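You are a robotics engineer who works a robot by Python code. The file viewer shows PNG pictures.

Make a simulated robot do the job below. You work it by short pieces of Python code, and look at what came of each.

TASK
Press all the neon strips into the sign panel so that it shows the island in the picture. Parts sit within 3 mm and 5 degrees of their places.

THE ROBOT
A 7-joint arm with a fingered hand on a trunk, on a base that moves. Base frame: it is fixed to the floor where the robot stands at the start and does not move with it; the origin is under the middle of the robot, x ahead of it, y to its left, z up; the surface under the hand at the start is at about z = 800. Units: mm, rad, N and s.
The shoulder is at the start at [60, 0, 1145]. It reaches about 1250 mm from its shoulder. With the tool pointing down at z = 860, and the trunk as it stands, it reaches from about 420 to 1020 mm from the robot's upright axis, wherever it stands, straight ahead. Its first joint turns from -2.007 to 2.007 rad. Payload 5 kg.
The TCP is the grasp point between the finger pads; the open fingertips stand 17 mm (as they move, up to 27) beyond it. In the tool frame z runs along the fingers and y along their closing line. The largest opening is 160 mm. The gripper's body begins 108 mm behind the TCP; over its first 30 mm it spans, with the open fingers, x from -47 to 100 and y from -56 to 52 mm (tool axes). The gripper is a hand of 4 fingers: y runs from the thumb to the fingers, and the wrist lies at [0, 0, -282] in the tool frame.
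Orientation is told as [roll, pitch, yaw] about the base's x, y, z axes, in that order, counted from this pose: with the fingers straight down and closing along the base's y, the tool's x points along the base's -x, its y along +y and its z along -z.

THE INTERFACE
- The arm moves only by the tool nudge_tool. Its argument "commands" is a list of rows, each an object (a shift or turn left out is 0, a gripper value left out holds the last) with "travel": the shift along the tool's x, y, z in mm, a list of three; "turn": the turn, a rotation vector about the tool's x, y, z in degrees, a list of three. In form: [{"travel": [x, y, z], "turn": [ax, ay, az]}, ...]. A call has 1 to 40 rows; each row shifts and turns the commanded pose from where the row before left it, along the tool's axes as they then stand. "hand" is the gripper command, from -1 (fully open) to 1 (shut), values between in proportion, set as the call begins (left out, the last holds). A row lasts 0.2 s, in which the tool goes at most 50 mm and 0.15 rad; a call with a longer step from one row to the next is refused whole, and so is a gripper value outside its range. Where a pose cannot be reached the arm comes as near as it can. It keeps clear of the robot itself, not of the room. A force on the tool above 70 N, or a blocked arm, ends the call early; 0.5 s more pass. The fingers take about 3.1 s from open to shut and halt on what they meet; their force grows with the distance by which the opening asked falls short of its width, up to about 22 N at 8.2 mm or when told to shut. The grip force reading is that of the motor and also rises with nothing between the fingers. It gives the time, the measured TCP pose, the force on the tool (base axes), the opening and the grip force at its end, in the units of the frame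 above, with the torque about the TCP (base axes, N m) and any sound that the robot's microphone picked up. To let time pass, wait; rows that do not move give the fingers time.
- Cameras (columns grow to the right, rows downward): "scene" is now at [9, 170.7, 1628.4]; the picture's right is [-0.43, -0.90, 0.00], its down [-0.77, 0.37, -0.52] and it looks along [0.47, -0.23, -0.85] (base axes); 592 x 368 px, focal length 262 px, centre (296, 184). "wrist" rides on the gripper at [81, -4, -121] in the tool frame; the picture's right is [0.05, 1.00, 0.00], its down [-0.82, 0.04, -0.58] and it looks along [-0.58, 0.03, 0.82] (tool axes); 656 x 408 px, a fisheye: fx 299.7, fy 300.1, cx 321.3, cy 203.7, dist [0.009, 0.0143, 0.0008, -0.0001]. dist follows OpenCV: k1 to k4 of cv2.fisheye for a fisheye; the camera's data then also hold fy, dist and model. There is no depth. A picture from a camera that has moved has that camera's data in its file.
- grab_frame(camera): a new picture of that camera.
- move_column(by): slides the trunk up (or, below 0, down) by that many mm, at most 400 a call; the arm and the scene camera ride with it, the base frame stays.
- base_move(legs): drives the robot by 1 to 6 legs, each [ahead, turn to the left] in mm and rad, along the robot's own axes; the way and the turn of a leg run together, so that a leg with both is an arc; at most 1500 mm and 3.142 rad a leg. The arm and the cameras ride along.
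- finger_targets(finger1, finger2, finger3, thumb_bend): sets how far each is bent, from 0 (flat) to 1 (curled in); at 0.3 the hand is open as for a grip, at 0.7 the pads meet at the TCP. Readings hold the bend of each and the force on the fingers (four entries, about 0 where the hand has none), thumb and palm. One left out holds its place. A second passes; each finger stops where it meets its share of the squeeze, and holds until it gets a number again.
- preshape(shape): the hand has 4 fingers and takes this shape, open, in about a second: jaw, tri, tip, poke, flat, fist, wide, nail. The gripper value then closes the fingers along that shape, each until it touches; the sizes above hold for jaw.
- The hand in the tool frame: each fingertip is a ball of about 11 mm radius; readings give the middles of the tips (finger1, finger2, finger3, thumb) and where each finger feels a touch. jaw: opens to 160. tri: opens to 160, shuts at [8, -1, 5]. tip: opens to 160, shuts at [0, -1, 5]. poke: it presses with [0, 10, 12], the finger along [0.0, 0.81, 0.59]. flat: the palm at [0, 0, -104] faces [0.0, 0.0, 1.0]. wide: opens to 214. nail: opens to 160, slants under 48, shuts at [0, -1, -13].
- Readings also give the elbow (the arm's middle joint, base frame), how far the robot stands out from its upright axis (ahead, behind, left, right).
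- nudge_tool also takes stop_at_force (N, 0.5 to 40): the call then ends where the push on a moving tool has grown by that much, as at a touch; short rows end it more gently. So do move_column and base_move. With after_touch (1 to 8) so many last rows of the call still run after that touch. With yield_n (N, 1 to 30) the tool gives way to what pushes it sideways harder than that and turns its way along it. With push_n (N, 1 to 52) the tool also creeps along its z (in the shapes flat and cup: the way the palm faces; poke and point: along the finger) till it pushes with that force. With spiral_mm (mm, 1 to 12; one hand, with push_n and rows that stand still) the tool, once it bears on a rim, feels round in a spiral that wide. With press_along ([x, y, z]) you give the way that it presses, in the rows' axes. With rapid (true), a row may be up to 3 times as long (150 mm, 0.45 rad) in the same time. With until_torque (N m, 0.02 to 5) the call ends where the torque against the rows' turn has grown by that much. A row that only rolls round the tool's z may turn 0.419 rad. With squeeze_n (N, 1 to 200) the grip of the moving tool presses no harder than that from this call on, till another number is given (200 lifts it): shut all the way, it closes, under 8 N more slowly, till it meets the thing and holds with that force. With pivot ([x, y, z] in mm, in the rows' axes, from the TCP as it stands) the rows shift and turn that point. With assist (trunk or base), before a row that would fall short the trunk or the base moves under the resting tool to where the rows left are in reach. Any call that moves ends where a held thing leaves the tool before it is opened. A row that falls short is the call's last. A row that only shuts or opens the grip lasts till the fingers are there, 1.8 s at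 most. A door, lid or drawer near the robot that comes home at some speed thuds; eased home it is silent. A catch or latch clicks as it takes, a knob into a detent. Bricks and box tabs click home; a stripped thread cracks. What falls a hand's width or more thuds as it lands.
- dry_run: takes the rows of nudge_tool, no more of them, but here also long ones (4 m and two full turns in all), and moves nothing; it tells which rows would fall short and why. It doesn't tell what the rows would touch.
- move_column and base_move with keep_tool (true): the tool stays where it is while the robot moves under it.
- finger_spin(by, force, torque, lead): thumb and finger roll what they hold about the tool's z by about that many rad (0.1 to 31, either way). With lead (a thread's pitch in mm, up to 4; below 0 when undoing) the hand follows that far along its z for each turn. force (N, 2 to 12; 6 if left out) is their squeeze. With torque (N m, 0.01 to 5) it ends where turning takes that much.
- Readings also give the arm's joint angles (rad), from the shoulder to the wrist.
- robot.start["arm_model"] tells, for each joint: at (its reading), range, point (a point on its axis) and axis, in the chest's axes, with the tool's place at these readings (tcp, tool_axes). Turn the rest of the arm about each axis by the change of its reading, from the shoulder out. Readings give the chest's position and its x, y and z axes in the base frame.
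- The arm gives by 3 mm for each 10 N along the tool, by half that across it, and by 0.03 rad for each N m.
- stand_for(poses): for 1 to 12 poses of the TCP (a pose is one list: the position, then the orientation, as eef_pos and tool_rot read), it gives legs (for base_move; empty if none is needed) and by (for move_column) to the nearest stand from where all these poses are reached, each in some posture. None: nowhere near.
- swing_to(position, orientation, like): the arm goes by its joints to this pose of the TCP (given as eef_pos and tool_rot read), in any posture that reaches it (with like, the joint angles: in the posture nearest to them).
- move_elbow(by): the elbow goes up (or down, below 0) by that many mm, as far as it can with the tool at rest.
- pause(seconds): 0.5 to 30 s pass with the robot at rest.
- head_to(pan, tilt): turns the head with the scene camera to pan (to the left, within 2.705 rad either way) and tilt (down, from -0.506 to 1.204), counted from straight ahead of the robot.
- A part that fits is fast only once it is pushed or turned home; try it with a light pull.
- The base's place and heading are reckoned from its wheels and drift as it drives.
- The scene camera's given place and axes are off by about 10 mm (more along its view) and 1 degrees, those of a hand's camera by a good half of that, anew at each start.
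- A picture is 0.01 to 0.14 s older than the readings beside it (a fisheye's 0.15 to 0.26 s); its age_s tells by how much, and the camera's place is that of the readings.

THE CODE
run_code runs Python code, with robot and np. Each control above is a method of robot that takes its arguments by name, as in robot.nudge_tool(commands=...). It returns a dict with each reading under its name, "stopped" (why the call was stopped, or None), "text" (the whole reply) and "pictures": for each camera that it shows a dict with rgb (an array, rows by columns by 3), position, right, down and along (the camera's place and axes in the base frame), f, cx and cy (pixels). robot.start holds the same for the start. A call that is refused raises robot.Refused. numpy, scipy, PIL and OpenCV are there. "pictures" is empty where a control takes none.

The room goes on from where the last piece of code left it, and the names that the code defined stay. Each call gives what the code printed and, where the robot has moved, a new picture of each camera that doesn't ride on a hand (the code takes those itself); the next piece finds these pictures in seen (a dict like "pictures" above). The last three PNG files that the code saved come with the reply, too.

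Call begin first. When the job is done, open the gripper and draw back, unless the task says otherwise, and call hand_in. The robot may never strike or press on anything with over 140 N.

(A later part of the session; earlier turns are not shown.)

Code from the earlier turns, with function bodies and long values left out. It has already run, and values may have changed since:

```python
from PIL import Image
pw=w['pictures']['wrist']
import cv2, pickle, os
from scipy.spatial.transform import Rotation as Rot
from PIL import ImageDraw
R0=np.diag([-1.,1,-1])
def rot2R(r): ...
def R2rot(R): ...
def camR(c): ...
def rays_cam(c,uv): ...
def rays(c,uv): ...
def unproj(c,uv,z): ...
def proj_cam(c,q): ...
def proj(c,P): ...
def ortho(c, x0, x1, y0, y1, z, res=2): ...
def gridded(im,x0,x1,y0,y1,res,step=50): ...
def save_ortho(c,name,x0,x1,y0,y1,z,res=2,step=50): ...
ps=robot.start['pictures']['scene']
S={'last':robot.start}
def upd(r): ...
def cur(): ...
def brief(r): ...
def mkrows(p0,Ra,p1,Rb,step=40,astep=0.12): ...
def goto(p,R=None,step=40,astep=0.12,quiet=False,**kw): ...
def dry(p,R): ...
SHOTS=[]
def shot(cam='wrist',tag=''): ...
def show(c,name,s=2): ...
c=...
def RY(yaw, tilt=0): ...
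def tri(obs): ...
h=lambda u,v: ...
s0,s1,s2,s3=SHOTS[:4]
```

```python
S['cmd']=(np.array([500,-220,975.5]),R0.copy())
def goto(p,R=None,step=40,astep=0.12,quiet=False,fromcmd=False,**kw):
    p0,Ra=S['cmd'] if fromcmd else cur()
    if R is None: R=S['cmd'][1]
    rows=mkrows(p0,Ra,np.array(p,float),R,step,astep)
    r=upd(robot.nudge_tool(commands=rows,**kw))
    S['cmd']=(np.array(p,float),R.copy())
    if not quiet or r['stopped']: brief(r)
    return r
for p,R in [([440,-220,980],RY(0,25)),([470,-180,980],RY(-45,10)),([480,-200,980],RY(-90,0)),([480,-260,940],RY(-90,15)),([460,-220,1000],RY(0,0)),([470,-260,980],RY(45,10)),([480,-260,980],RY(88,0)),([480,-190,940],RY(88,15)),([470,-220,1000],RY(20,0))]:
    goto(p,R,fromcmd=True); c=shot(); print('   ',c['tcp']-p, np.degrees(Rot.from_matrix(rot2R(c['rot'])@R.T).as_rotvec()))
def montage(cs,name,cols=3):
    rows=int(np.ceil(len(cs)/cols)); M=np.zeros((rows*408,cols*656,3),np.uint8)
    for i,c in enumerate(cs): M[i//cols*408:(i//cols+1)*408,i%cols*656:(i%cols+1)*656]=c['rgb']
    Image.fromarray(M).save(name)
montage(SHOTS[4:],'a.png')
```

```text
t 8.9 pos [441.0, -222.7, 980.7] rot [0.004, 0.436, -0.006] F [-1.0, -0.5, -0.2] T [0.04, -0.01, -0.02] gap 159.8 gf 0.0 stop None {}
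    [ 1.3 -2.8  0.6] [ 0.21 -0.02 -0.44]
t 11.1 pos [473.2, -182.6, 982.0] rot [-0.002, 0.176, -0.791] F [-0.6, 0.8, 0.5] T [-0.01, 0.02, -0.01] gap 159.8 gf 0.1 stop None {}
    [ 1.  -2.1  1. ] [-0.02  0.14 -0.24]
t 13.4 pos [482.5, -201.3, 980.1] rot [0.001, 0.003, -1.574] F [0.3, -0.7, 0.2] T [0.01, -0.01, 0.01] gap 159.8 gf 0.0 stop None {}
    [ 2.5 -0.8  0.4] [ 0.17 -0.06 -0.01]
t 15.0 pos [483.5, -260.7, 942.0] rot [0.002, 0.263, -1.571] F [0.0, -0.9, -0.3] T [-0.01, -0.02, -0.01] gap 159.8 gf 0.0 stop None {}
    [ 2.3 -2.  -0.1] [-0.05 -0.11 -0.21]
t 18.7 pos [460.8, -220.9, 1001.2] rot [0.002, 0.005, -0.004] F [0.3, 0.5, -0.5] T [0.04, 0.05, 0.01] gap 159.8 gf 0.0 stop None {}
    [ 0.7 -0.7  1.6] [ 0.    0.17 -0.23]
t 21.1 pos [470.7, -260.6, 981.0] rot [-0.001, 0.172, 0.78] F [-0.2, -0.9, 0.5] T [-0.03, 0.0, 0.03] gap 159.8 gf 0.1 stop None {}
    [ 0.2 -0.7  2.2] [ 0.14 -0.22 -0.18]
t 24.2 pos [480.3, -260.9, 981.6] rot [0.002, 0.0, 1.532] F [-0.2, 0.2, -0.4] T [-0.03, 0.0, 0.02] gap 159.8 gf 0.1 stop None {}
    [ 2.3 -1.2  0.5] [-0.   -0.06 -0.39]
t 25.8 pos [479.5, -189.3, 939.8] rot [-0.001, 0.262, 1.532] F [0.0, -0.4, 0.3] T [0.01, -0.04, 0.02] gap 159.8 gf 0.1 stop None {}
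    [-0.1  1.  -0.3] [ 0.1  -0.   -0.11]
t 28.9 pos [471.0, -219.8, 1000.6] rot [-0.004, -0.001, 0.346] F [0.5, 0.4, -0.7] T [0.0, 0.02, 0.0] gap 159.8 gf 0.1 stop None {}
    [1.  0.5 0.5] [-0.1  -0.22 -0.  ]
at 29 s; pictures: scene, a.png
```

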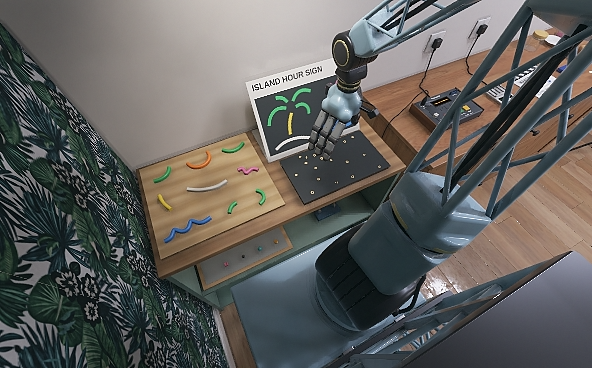

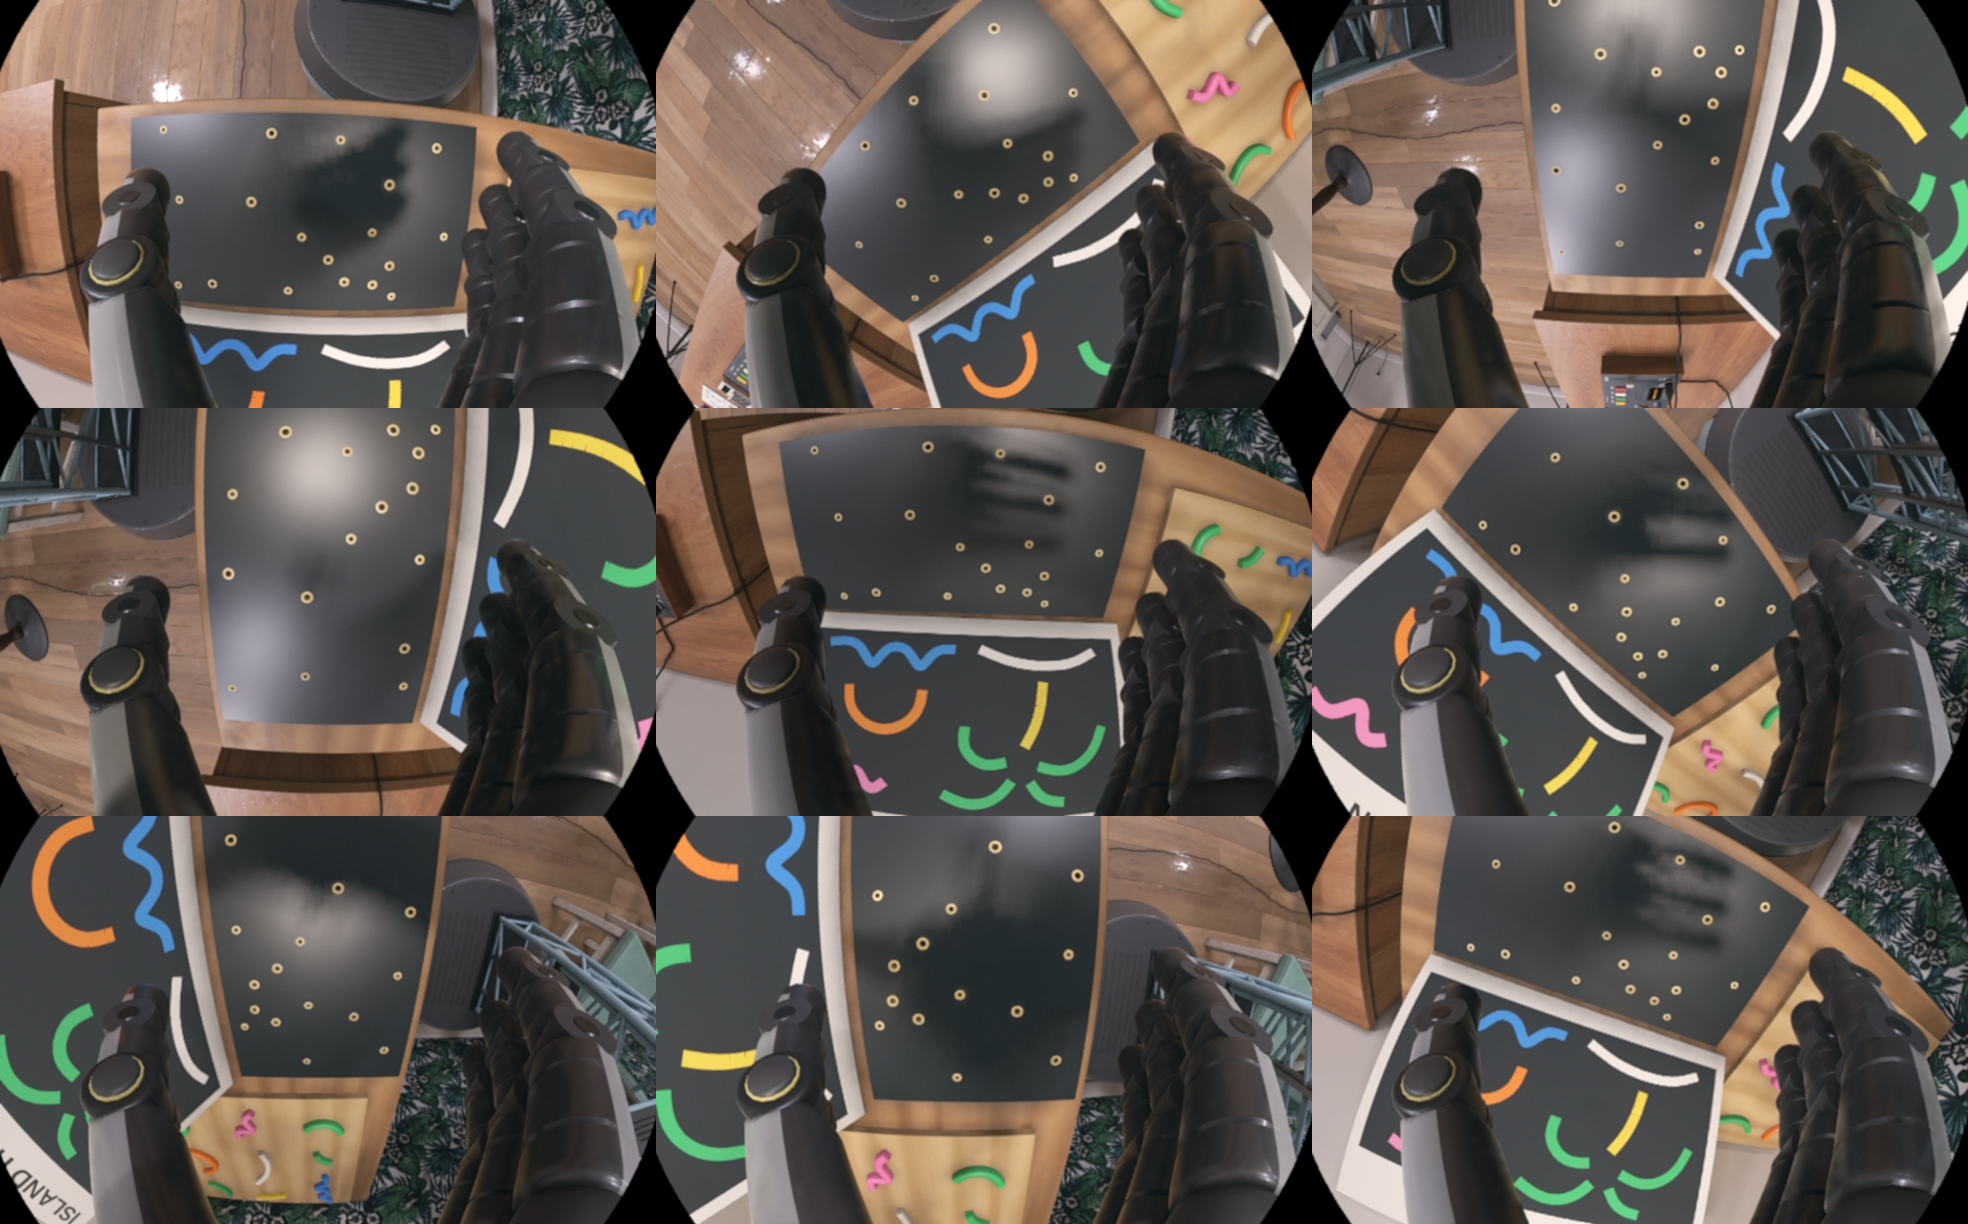

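```python
from scipy.optimize import least_squares
from scipy import ndimage as ndi
hp=[(385,119),(565,120),(675,131),(831,149),(751,201),(421,225),(536,223),(613,274),(720,270),(833,283),(653,307),(745,320),(676,340),(718,346),(747,365),(592,351),(478,346),(424,351)]
H=unproj(s2,[h(*p) for p in hp],835.5)
def patch(c,P,half,res,z=None):
    z=P[2] if z is None else z
    g=np.arange(-half*res,half*res+1)/res
    X,Y=np.meshgrid(P[0]+g,P[1]+g,indexing='ij')
    uv=proj(c,np.stack([X.ravel(),Y.ravel(),np.full(X.size,z)],1)).astype(np.float32)
    return cv2.remap(c['rgb'].astype(np.float32),uv[:,0].reshape(X.shape),uv[:,1].reshape(X.shape),cv2.INTER_CUBIC),g,uv
def find_ring(c,P,search=9,res=4):
    uv0=proj(c,P)[0]
    if not(7<uv0[0]<649 and 7<uv0[1]<401): return None
    im,g,uv=patch(c,P,search+8,res)
    b=im[...,0]-im[...,2]
    t=np.arange(-8*res,8*res+1)/res; rr=np.hypot(*np.meshgrid(t,t))
    T=ndi.gaussian_filter(((rr>2)&(rr<5)).astype(np.float32),1.2*res)
    m=cv2.matchTemplate(b.astype(np.float32),T,cv2.TM_CCOEFF_NORMED)
    i,j=np.unravel_index(m.argmax(),m.shape)
    if m.max()<0.8 or i in(0,m.shape[0]-1) or j in (0,m.shape[1]-1): return None
    di=0.5*(m[i-1,j]-m[i+1,j])/(m[i-1,j]-2*m[i,j]+m[i+1,j]); dj=0.5*(m[i,j-1]-m[i,j+1])/(m[i,j-1]-2*m[i,j]+m[i,j+1])
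    Q=np.array([P[0]+(i+di)/res-search,P[1]+(j+dj)/res-search,P[2]])
    return proj(c,Q)[0],m.max(),Q
OBS=[]
for k,c in enumerate(SHOTS):
    o=[]
    for j,P in enumerate(H):
        f=find_ring(c,P,search=11)
        if f: OBS.append((k,j,f[0])); o.append(f[2]-P)
    print(k,len(o),np.mean(o,0),np.std(o,0))
# nominal mount from reported data
for c in SHOTS:
    R=rot2R(c['rot']); print(R.T@(c['position']-c['tcp']), np.degrees(Rot.from_matrix(R.T@camR(c)).as_rotvec()))
```

```text
0 17 [ 2.79 -1.61  0.  ] [0.3  0.68 0.  ]
1 17 [ 1.91 -0.19  0.  ] [0.28 0.36 0.  ]
2 18 [-0.01  0.15  0.  ] [0.24 0.29 0.  ]
3 15 [ 0.89 -0.3   0.  ] [0.25 0.22 0.  ]
4 18 [4.91 1.93 0.  ] [0.3  0.41 0.  ]
5 17 [4.25 0.27 0.  ] [0.3  0.61 0.  ]
6 16 [5.47 1.65 0.  ] [0.27 0.39 0.  ]
7 16 [ 7.28 -0.73  0.  ] [0.44 0.59 0.  ]
8 18 [1.   1.12 0.  ] [0.31 0.49 0.  ]
9 17 [ 1.1 -0.3  0. ] [0.32 0.41 0.  ]
10 15 [-0.01 -5.32  0.  ] [0.33 0.34 0.  ]
11 14 [ 0.89 -3.64  0.  ] [0.18 0.24 0.  ]
12 17 [-1.79 -0.57  0.  ] [0.31 0.4  0.  ]
[  81.88   -3.94 -121.58] [-28.13 -26.72  84.17]
[  82.18   -4.58 -121.79] [-28.   -26.68  84.05]
[  82.91   -3.61 -121.5 ] [-28.06 -26.75  84.18]
[  81.1    -3.88 -121.9 ] [-28.06 -26.79  84.05]
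[  81.67   -2.75 -121.6 ] [-27.88 -26.72  83.95]
[  81.56   -4.55 -122.3 ] [-28.13 -26.71  83.95]
[  81.57   -6.89 -122.16] [-28.19 -26.64  84.06]
[  83.66   -4.51 -122.26] [-28.24 -26.57  84.09]
[  81.15   -3.62 -122.66] [-28.04 -26.7   84.12]
[  80.54   -4.63 -121.12] [-28.11 -26.59  84.03]
[  80.48   -2.19 -120.7 ] [-28.25 -26.64  84.  ]
[  82.87   -4.8  -121.07] [-28.13 -26.72  84.06]
[  81.31   -4.59 -121.03] [-28.06 -26.62  83.97]
at 29 s; pictures: none, as the robot has not moved
```

```python
Rm=Rot.from_matrix(np.array([rot2R(c['rot']).T@camR(c) for c in SHOTS])).mean().as_matrix()
tm=np.mean([rot2R(c['rot']).T@(c['position']-c['tcp']) for c in SHOTS],0)
print(tm,Rm)
def campose(c,src):
    if src=='cam': return np.array(c['position']),camR(c)
    R=rot2R(c['rot']); return c['tcp']+R@tm,R@Rm
def BA(src,OBS,intr=False,H0=None):
    n=len(H)
    ks=np.array([o[0] for o in OBS]);js=np.array([o[1] for o in OBS]);uv=np.array([o[2] for o in OBS])
    poses=[campose(c,src) for c in SHOTS]
    Pp=np.array([poses[k][0] for k in ks]);Rr=np.array([poses[k][1] for k in ks])
    def f(x):
        dR=Rot.from_rotvec(x[:3]).as_matrix();dt=x[3:6]
        P=np.c_[x[10:].reshape(n,2),np.full(n,x[6])][js]
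        q=(np.einsum('nij,ni->nj',Rr,P-Pp)-dt)@dR
        c=dict(pw)
        if intr: c['f']=pw['f']+x[7];c['fy']=pw['fy']+x[7];c['cx']=pw['cx']+x[8];c['cy']=pw['cy']+x[9]
        return np.r_[(proj_cam(c,q)-uv).ravel(),x[7:10]*1e-3]
    x0=np.r_[np.zeros(6),835,0,0,0,H[:,:2].ravel()]
    s=least_squares(f,x0,loss='soft_l1',x_scale='jac')
    r=s.fun[:-3].reshape(-1,2)
    print(src,'rms',np.sqrt((r**2).mean()),'rot',np.degrees(s.x[:3]),'t',s.x[3:6],'z',s.x[6],'intr',s.x[7:10])
    print(np.array([r[ks==k].mean(0) for k in sorted(set(ks))]).T)
    return s.x
for src in('cam','tcp'):
    for intr in (False,True): x=BA(src,OBS,intr)
```

```text
[  81.76   -4.2  -121.67] [[ 0.05 -0.82 -0.58]
 [ 1.    0.04  0.03]
 [ 0.   -0.58  0.82]]
cam rms 0.5777104194341367 rot [ 0.19 -0.04  0.3 ] t [-3.24 -1.58 10.29] z 827.0468609965859 intr [-0.  0. -0.]
[[-0.09 -0.15  0.39  0.92 -0.58  0.89  0.95 -0.9  -0.31  0.23 -0.57  0.08 -0.52]
 [ 0.09 -0.07  0.41 -0.82 -0.12 -0.05  0.38  0.09 -0.61 -0.91  0.06  0.58  0.97]]
cam rms 0.5765360348951348 rot [ 0.39 -0.09  0.35] t [-3.52 -1.8  10.73] z 827.0907797653387 intr [-0.4  -0.48 -1.27]
[[-0.04 -0.17  0.31  0.89 -0.51  0.92  0.95 -0.87 -0.34  0.25 -0.57  0.1  -0.56]
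 [ 0.04 -0.05  0.39 -0.82 -0.12 -0.04  0.37  0.08 -0.61 -0.92  0.08  0.62  0.97]]
tcp rms 0.6356773038285297 rot [0.41 0.13 0.42] t [-4.37 -2.29 12.73] z 821.5200170242791 intr [0. 0. 0.]
[[ 0.41 -0.32  0.07  0.51  0.14  0.91 -0.98  0.09 -0.26 -0.15  1.91 -0.62 -0.95]
 [-0.11 -0.39 -0.35 -0.09  0.41  0.8   0.33 -0.54 -0.22 -0.54  0.37 -0.16  0.54]]
tcp rms 0.6198374130022682 rot [-0.17 -0.85  0.2 ] t [-4.89 -1.84 12.31] z 821.1311148277221 intr [ 0.23 -5.7   3.54]
[[ 0.39 -0.35  0.04  0.7  -0.08  0.87 -0.98  0.1  -0.21 -0.22  1.93 -0.44 -0.86]
 [ 0.04 -0.42 -0.29 -0.08  0.37  0.67  0.26 -0.55 -0.22 -0.49  0.32 -0.16  0.57]]
at 29 s; pictures: none, as the robot has not moved
```

```python
tm=np.array([81.7,-4.2,-121.6])
def tool_meas(c):
    # two measures of the tool pose
    R2=camR(c)@Rm.T; p2=np.array(c['position'])-R2@tm
    return [(c['tcp'],rot2R(c['rot'])),(p2,R2)]
d=np.array([np.r_[tool_meas(c)[0][0]-tool_meas(c)[1][0],Rot.from_matrix(tool_meas(c)[0][1]@tool_meas(c)[1][1].T).as_rotvec()*1000] for c in SHOTS]); print(d, d.std(0))
def tool_mean(c):
    m=tool_meas(c); return (m[0][0]+m[1][0])/2, Rot.from_matrix([m[0][1],m[1][1]]).mean().as_matrix()
def BA2(OBS,sp=0.5,sr=0.0012,su=0.12,zprior=None):
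    n=len(H); K=sorted(set(o[0] for o in OBS)); ki={k:i for i,k in enumerate(K)}
    ks=np.array([ki[o[0]] for o in OBS]);js=np.array([o[1] for o in OBS]);uv=np.array([o[2] for o in OBS])
    T=[tool_mean(SHOTS[k]) for k in K]; Tp=np.array([t[0] for t in T]); TR=np.array([t[1] for t in T])
    def f(x):
        Rc=Rm@Rot.from_rotvec(x[:3]).as_matrix(); tc=tm+x[3:6]
        P=np.c_[x[7:7+2*n].reshape(n,2),np.full(n,x[6])][js]
        e=x[7+2*n:].reshape(-1,6)
        Rt=Rot.from_rotvec(e[:,3:]*sr).as_matrix()@TR; pt=Tp+e[:,:3]*sp
        q=(np.einsum('nij,ni->nj',Rt[ks],P-pt[ks])-tc)@Rc
        pr=[(x[6]-zprior[0])/zprior[1]] if zprior else [0]
        return np.r_[(proj_cam(pw,q)-uv).ravel()/su,e.ravel(),x[3:6]/6,pr]
    x0=np.r_[np.zeros(6),830,H[:,:2].ravel(),np.zeros(6*len(K))]
    s=least_squares(f,x0,x_scale='jac',loss='soft_l1',f_scale=2)
    C=np.linalg.inv(s.jac.T@s.jac); sd=np.sqrt(np.diag(C))
    r=s.fun[:2*len(OBS)].reshape(-1,2)*su
    print('rms',np.sqrt((r**2).mean()),'rot',np.degrees(s.x[:3]),np.degrees(sd[:3]),'t',s.x[3:6],sd[3:6],'z',s.x[6],sd[6])
    e=s.x[7+2*n:].reshape(-1,6); print('pose err rms',np.sqrt((e**2).mean(0)))
    return s.x,K,e
x,K,e=BA2(OBS); print(e)
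```

```text
[[ 0.1  -0.15 -0.03 -0.48  0.6   2.03]
 [ 0.6   0.52 -0.1   1.09 -1.05  0.17]
 [ 1.18 -0.31  0.08  0.5   0.18  2.6 ]
 [-0.7  -0.08 -0.37  1.54  0.83  0.66]
 [ 0.22 -1.13  0.06  2.58 -1.71 -2.54]
 [-0.06  0.45 -0.71  0.68  0.42 -1.61]
 [ 2.5   0.21 -0.62  0.61  1.48 -0.24]
 [-0.06 -1.7  -1.17  0.23  2.88  0.54]
 [-0.49 -0.41 -1.01  0.56 -0.58  1.22]
 [-0.84 -0.49  0.72 -0.14 -1.41 -0.71]
 [ 2.29 -1.46  0.79 -1.33 -1.84 -1.33]
 [-0.57  1.18  0.18 -0.75  0.02  0.31]
 [-0.35  0.19  0.65  0.59 -0.85 -1.54]] [1.04 0.78 0.61 0.97 1.3  1.44]
rms 0.06122759568015565 rot [ 0.13 -0.06  0.39] [0.03 0.05 0.07] t [-4.56 -2.97 10.18] [0.3  0.27 1.14] z 825.6519378784167 1.129371215727776
pose err rms [0.92 0.59 0.92 0.56 0.38 0.57]
[[ 0.52  0.25  0.36  0.32 -0.14 -0.09]
 [-0.95 -0.19  1.09 -0.24 -0.01 -0.25]
 [-0.04  0.61 -1.06  0.48 -0.2  -0.43]
 [-1.11  1.19  0.69  0.01 -0.26  0.4 ]
 [ 0.06 -0.15 -0.55 -0.74  0.12  0.88]
 [ 1.69  0.24 -0.34  1.25 -0.48  0.68]
 [ 0.04 -0.7  -0.08 -0.09 -0.17 -0.96]
 [-0.81  0.58 -0.27  0.93  0.12  0.18]
 [-0.32 -0.44 -1.42 -0.49 -0.22 -0.43]
 [-0.44 -0.57 -1.59 -0.36  0.58 -0.2 ]
 [-0.72  0.42  0.61  0.25  0.75  0.09]
 [ 0.85 -0.2   1.21  0.47 -0.52  1.08]
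 [ 1.86 -0.99  1.09 -0.07 -0.48 -0.47]]
at 29 s; pictures: none, as the robot has not moved
```

```python
CAL={'Rc':Rm@Rot.from_rotvec(x[:3]).as_matrix(),'tc':tm+x[3:6]}
H=np.c_[x[7:7+36].reshape(18,2),np.full(18,x[6])]; print(H)
def setpose(c,p,R):
    Rc=R@CAL['Rc']; d=dict(c); d['position']=p+R@CAL['tc']; d['right'],d['down'],d['along']=Rc.T; d['p']=p; d['R']=R
    return d
def fix(c):
    return setpose(c,*tool_mean(c))
n0=len(SHOTS)
for p,R in [([470,60,1000],RY(0,0)),([500,130,930],RY(0,20)),([500,290,930],RY(0,20)),([620,290,930],RY(0,20)),([620,130,940],RY(0,20)),([480,150,900],RY(0,-20))]:
    goto(p,R,fromcmd=True); c=shot()
montage(SHOTS[n0:],'a.png',3)
show(SHOTS[-1],'b.png')
save_ortho(fix(SHOTS[n0+1]),'c.png',380,800,-50,450,820,2.5)
```

```text
[[ 396.48 -387.27  825.65]
 [ 402.   -271.49  825.65]
 [ 406.62 -205.    825.65]
 [ 408.48 -106.36  825.65]
 [ 448.19 -154.6   825.65]
 [ 469.45 -369.08  825.65]
 [ 469.49 -290.65  825.65]
 [ 503.65 -239.92  825.65]
 [ 497.13 -169.04  825.65]
 [ 500.92  -89.14  825.65]
 [ 527.04 -212.29  825.65]
 [ 533.41 -147.29  825.65]
 [ 551.95 -194.35  825.65]
 [ 555.41 -163.89  825.65]
 [ 569.71 -141.07  825.65]
 [ 563.82 -253.52  825.65]
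 [ 561.35 -337.29  825.65]
 [ 567.18 -379.82  825.65]]
t 31.2 pos [469.8, 58.3, 998.9] rot [-0.002, 0.003, -0.008] F [0.0, -0.2, -0.3] T [-0.01, -0.04, 0.01] gap 159.8 gf 0.1 stop None {}
t 32.9 pos [501.6, 131.2, 931.5] rot [0.004, 0.352, -0.004] F [0.0, -1.7, 0.3] T [-0.01, -0.07, 0.02] gap 159.8 gf 0.0 stop None {}
t 34.8 pos [506.7, 289.1, 931.3] rot [0.001, 0.349, -0.005] F [0.4, 0.3, 0.6] T [-0.02, 0.0, 0.02] gap 159.8 gf 0.1 stop None {}
t 36.4 pos [622.5, 287.5, 931.1] rot [0.002, 0.353, -0.003] F [0.3, -1.2, -0.1] T [0.0, 0.0, -0.01] gap 159.8 gf 0.1 stop None {}
t 38.3 pos [618.1, 129.4, 942.0] rot [0.001, 0.35, 0.0] F [-0.3, 0.5, -0.1] T [-0.06, 0.0, -0.01] gap 159.8 gf 0.1 stop None {}
t 40.7 pos [483.0, 150.7, 903.2] rot [0.003, -0.348, -0.003] F [0.8, -0.9, -0.6] T [0.01, -0.02, -0.01] gap 159.8 gf 0.0 stop None {}
at 41 s; pictures: scene, a.png, b.png, c.png
```

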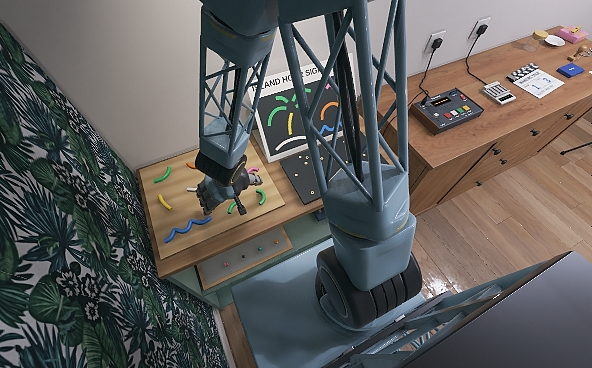

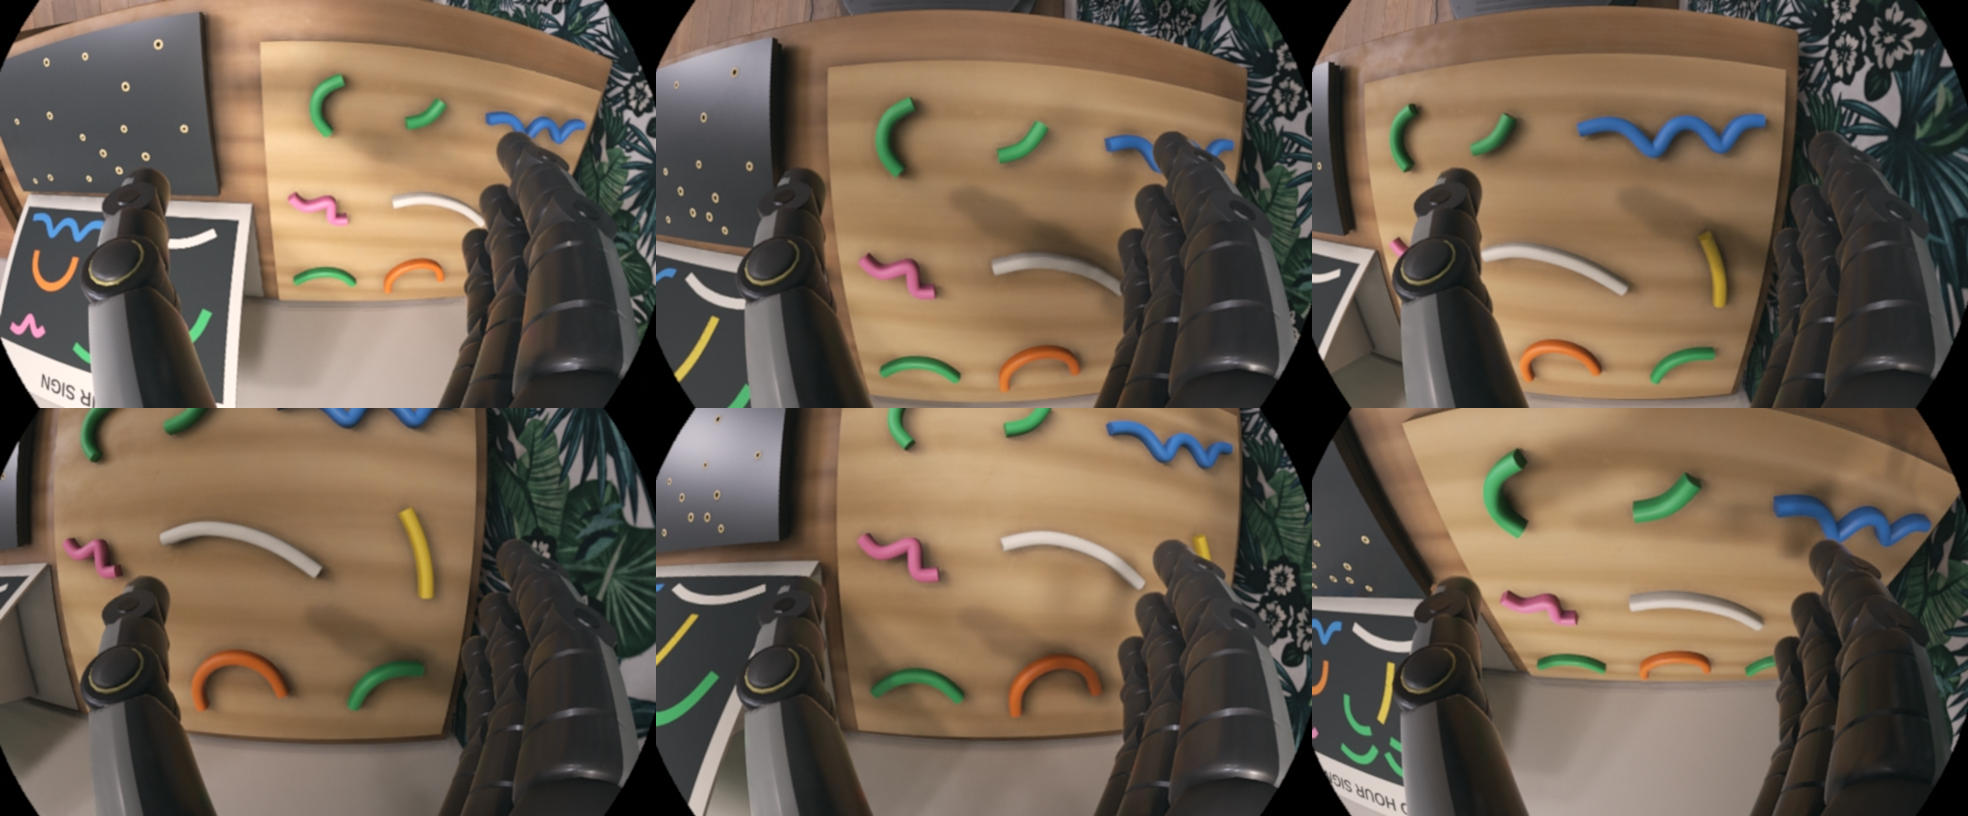

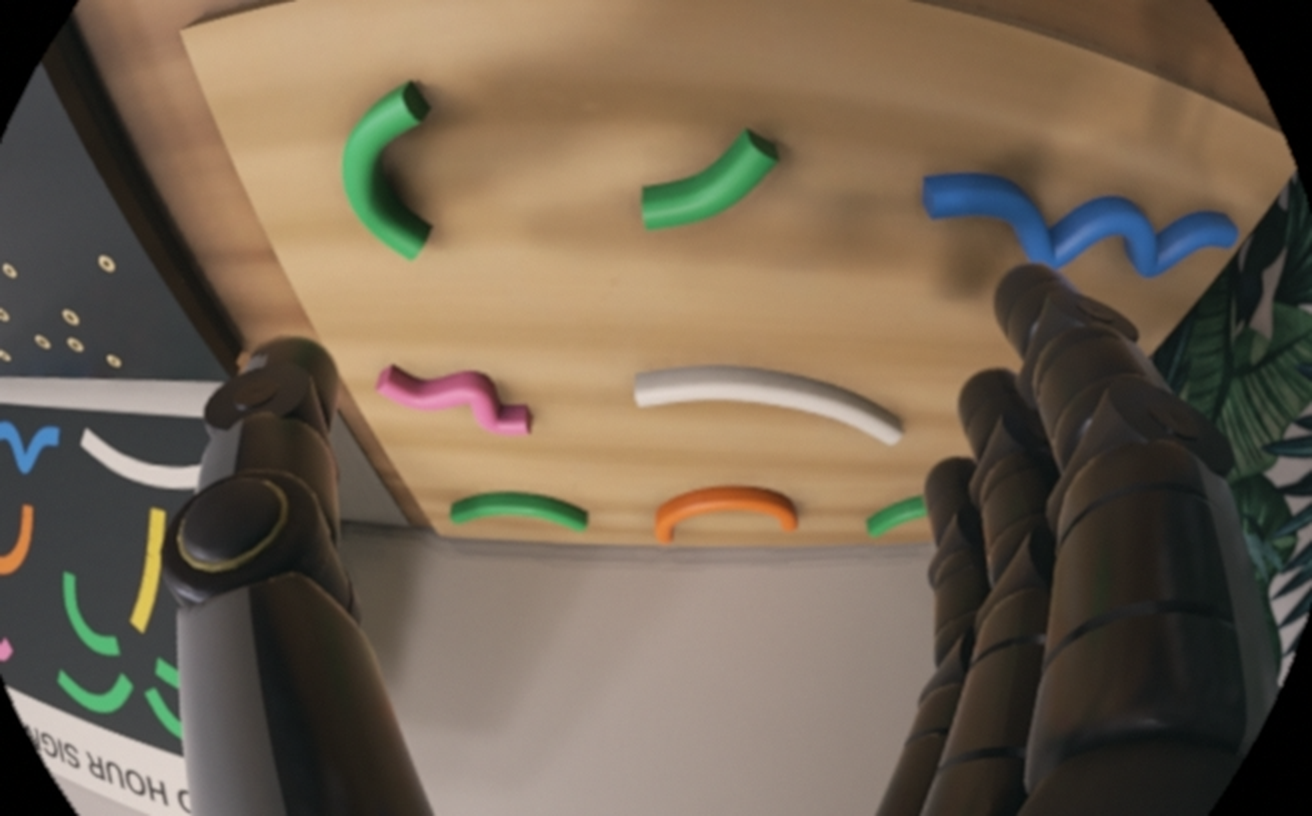

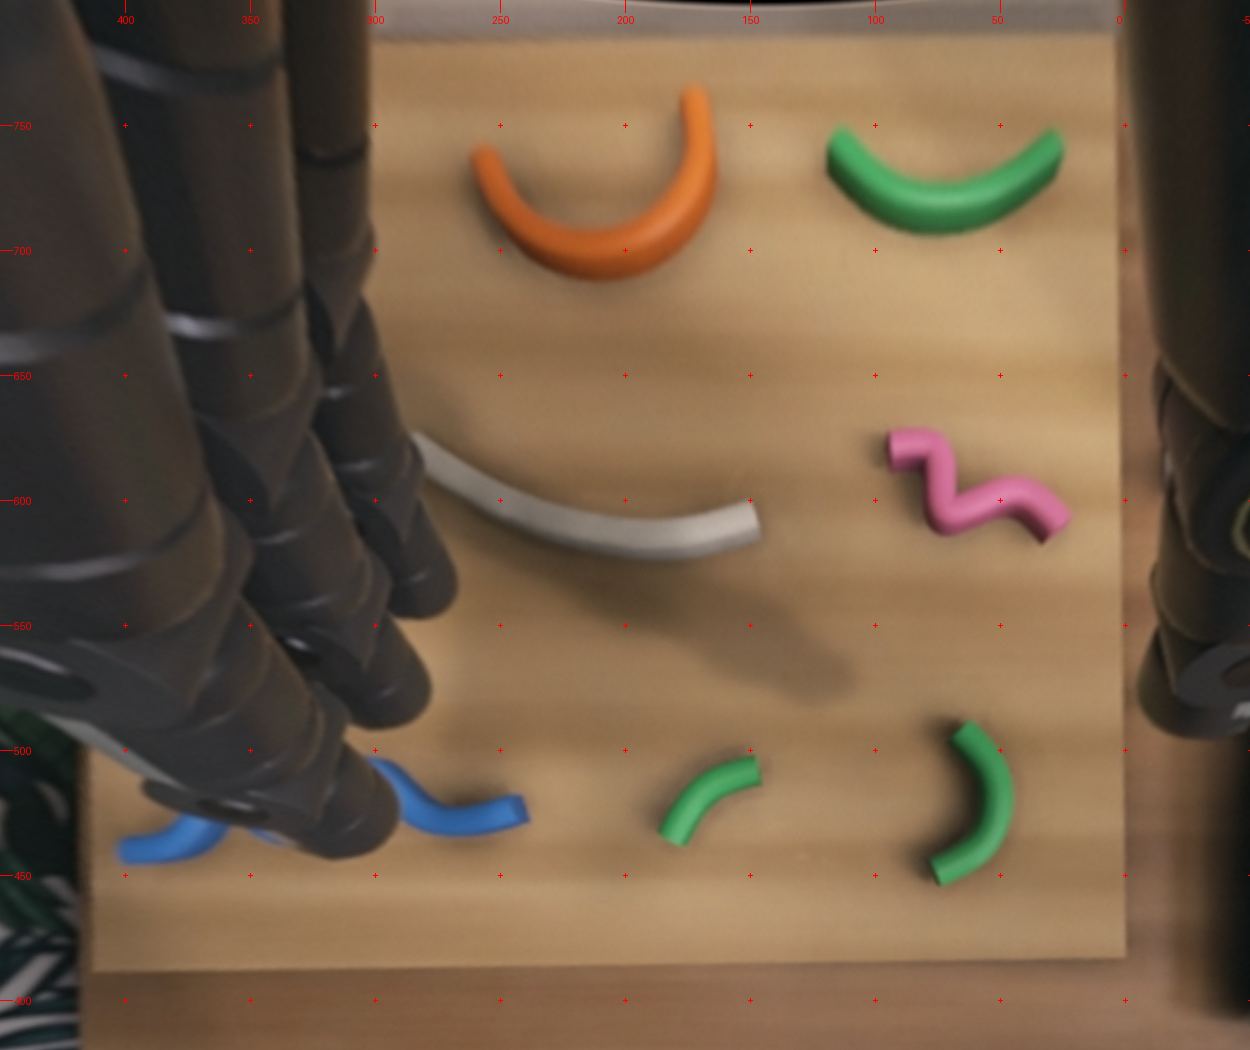

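```python
F=[fix(c) for c in SHOTS]
for k in range(13):
    p,R=tool_mean(SHOTS[k]); F[k]=setpose(SHOTS[k],p+e[k,:3]*0.5,Rot.from_rotvec(e[k,3:]*0.0012).as_matrix()@R)
save_ortho(F[8],'a.png',370,620,-440,-30,825.65,3.5)
# card corners
print(tri([(F[2],h(375,405)),(F[1],h(170,394)),(F[0],h(50,391))]))
print(tri([(F[2],h(861,426)),(F[1],h(576,418)),(F[3],h(940,440))]))
print(tri([(F[2],h(881,706)),(F[1],h(560,715))]))
print(tri([(F[0],h(2,597)),(F[1],h(110,633))]))
```

```text
(array([ 616.57, -430.38,  824.68]), array([0.94, 0.89, 0.36]))
(array([618.93, -40.6 , 830.45]), array([0.48, 0.26, 0.35]))
(array([ 729.21,  -40.93, 1015.81]), array([0.21, 0.23]))
(array([ 770.36, -482.44,  994.73]), array([0.07, 0.08]))
at 41 s; pictures: a.png
```

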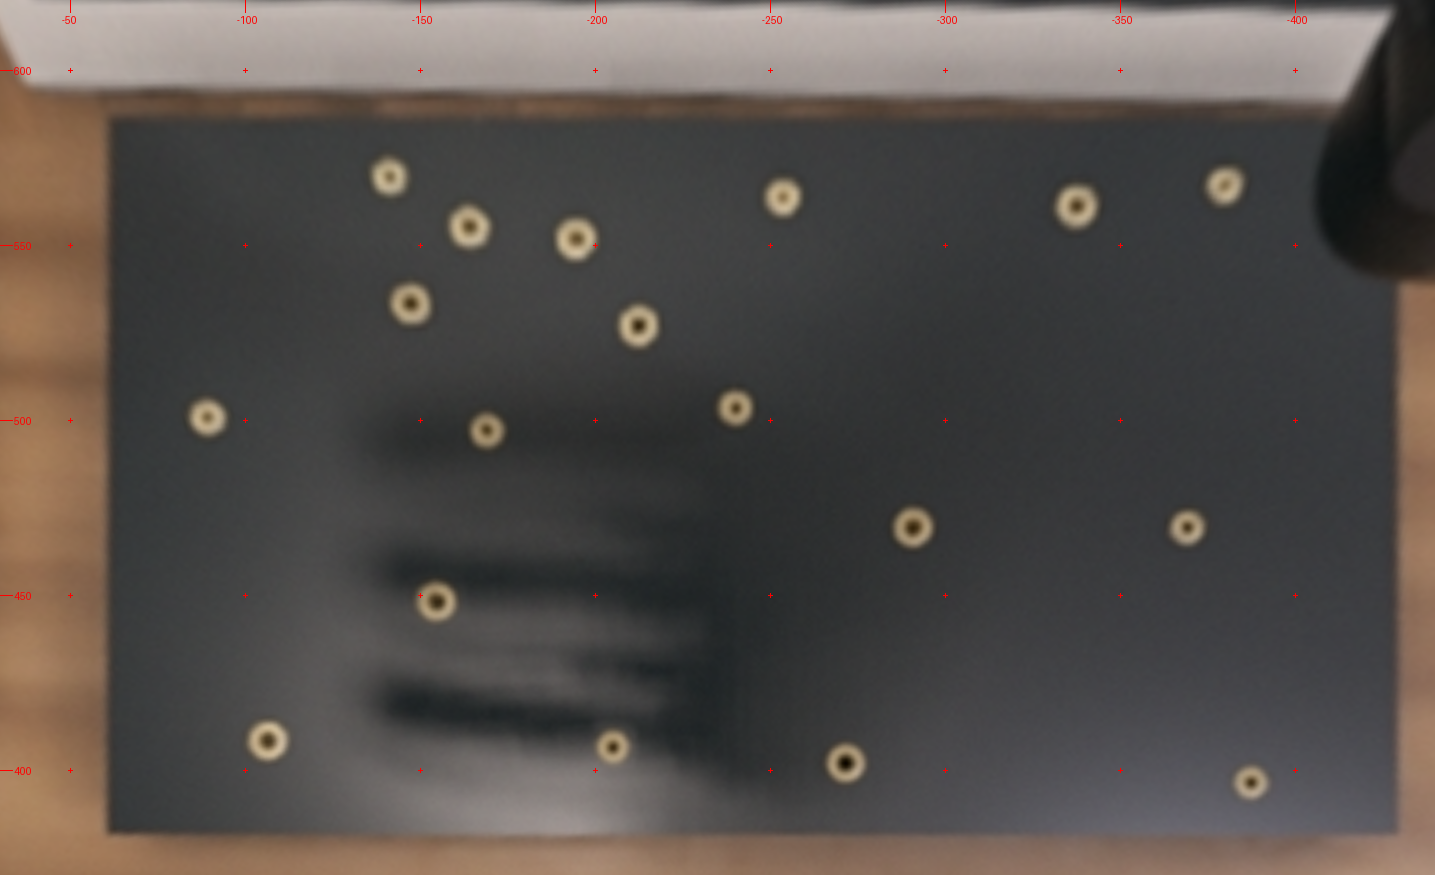

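```python
def planeview(c,O,U,V,u0,u1,v0,v1,res):
    us=np.arange(u0,u1,1/res); vs=np.arange(v1,v0,-1/res)
    Vv,Uu=np.meshgrid(vs,us,indexing='ij')
    P=O+Uu.reshape(-1,1)*U+Vv.reshape(-1,1)*V
    uv=proj(c,P).astype(np.float32)
    return cv2.remap(c['rgb'],uv[:,0].reshape(Uu.shape),uv[:,1].reshape(Uu.shape),cv2.INTER_CUBIC)
def cardplane(x):
    lean,yaw,dx=x
    Rz=Rot.from_euler('z',yaw,degrees=True).as_matrix()
    return np.array([618.9+dx,-40.6,830.45]),Rz@np.array([0,-1.,0]),Rz@np.array([np.cos(np.radians(lean)),0,np.sin(np.radians(lean))])
def cost(x):
    ims=[planeview(F[k],*cardplane(x),20,270,5,195,1).astype(float) for k in (2,8,3)]
    ims=[ndi.gaussian_filter(im,(1.5,1.5,0)) for im in ims]
    return np.r_[(ims[0]-ims[1]).ravel(),(ims[0]-ims[2])[40:].ravel()]
from scipy.optimize import minimize
s=minimize(lambda x:np.abs(cost(x)).mean(),[60,0,0],method='Nelder-Mead',options={'initial_simplex':[[60,0,0],[61,0,0],[60,1,0],[60,0,2]],'xatol':0.02,'fatol':1e-4}); print(s.x,s.fun)
CP=cardplane(s.x)
Image.fromarray(planeview(F[2],*CP,-20,410,-20,240,3.5)).save('a.png')
```

```text
[59.26 -1.18 -2.75] 13.104168497967258
at 41 s; pictures: a.png
```

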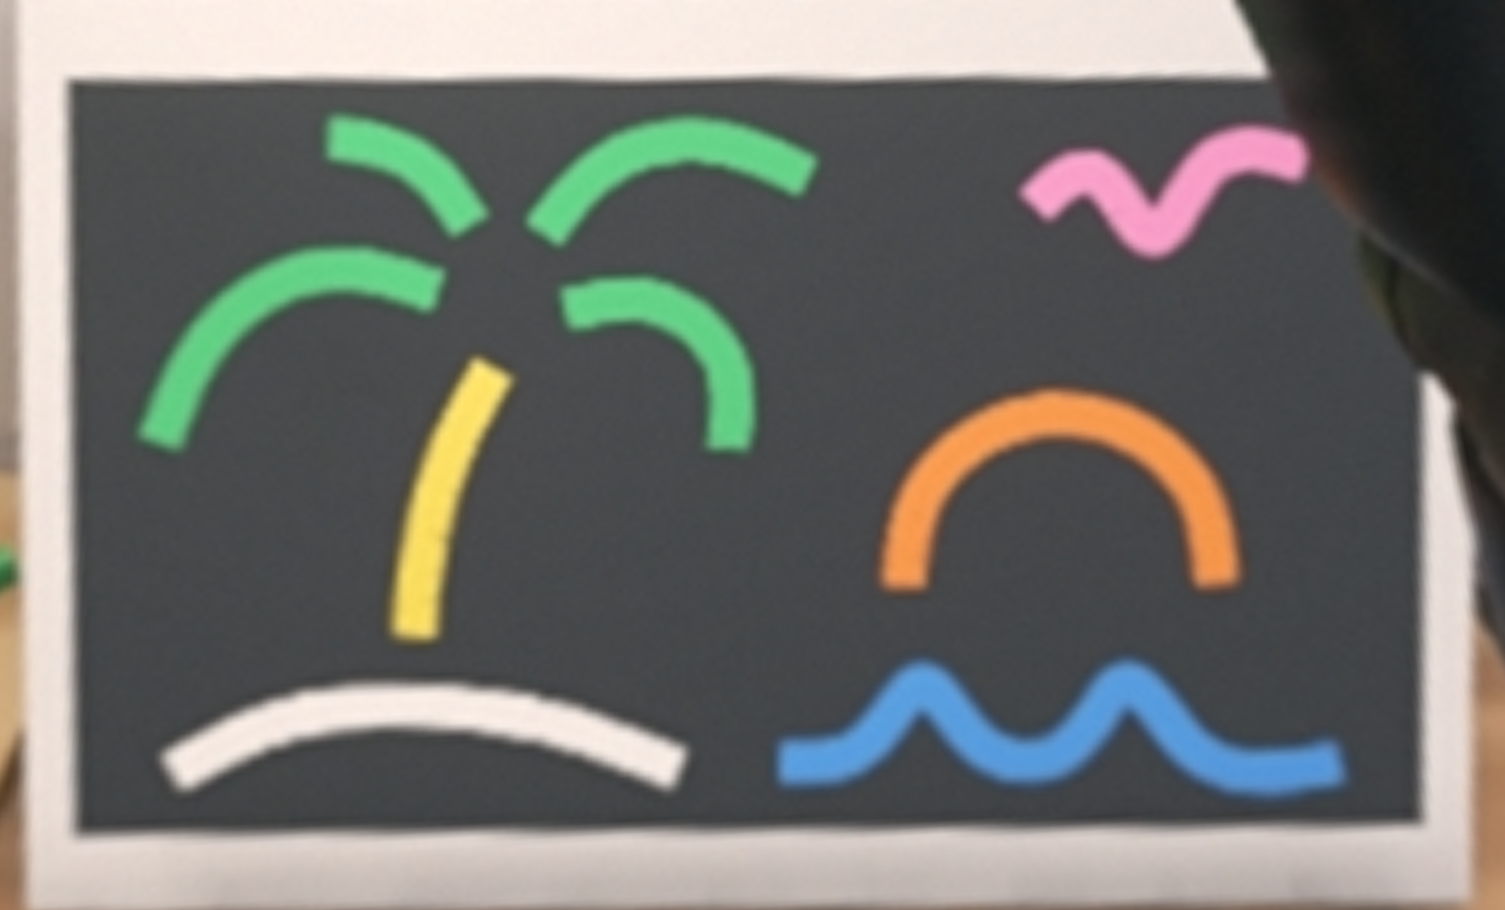

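```python
card=planeview(F[2],*CP,-20,410,-20,240,3.5)
RES=4; X1=600;Y1=-45
def w2p(P): P=np.atleast_2d(P); return np.c_[(Y1-P[:,1])*RES,(X1-P[:,0])*RES]
def p2w(q): q=np.atleast_2d(q); return np.c_[X1-q[:,1]/RES,Y1-q[:,0]/RES]
Hm=cv2.getPerspectiveTransform(np.float32([[69,80],[77,833],[1422,823],[1420,76]]),w2p(np.array([[586.5,-60.5],[382,-60.5],[381.7,-429],[586.3,-429]])).astype(np.float32))
cw=cv2.warpPerspective(card,Hm,(400*RES,230*RES),flags=cv2.INTER_CUBIC)
I=Image.fromarray(cw);d=ImageDraw.Draw(I)
for j,q in enumerate(w2p(H)):
    d.ellipse([q[0]-8,q[1]-8,q[0]+8,q[1]+8],outline=(255,0,0),width=2); d.text((q[0]+12,q[1]-5),str(j),fill=(255,0,0))
I.save('a.png')
# board mosaic
ims=[ortho(F[k],420,790,-10,430,818,3.5) for k in (15,16,17)]
gridded(ortho(F[0],420,790,-10,430,818,3.5),420,790,-10,430,3.5).save('b.png')
```

```text
at 41 s; pictures: a.png, b.png
```

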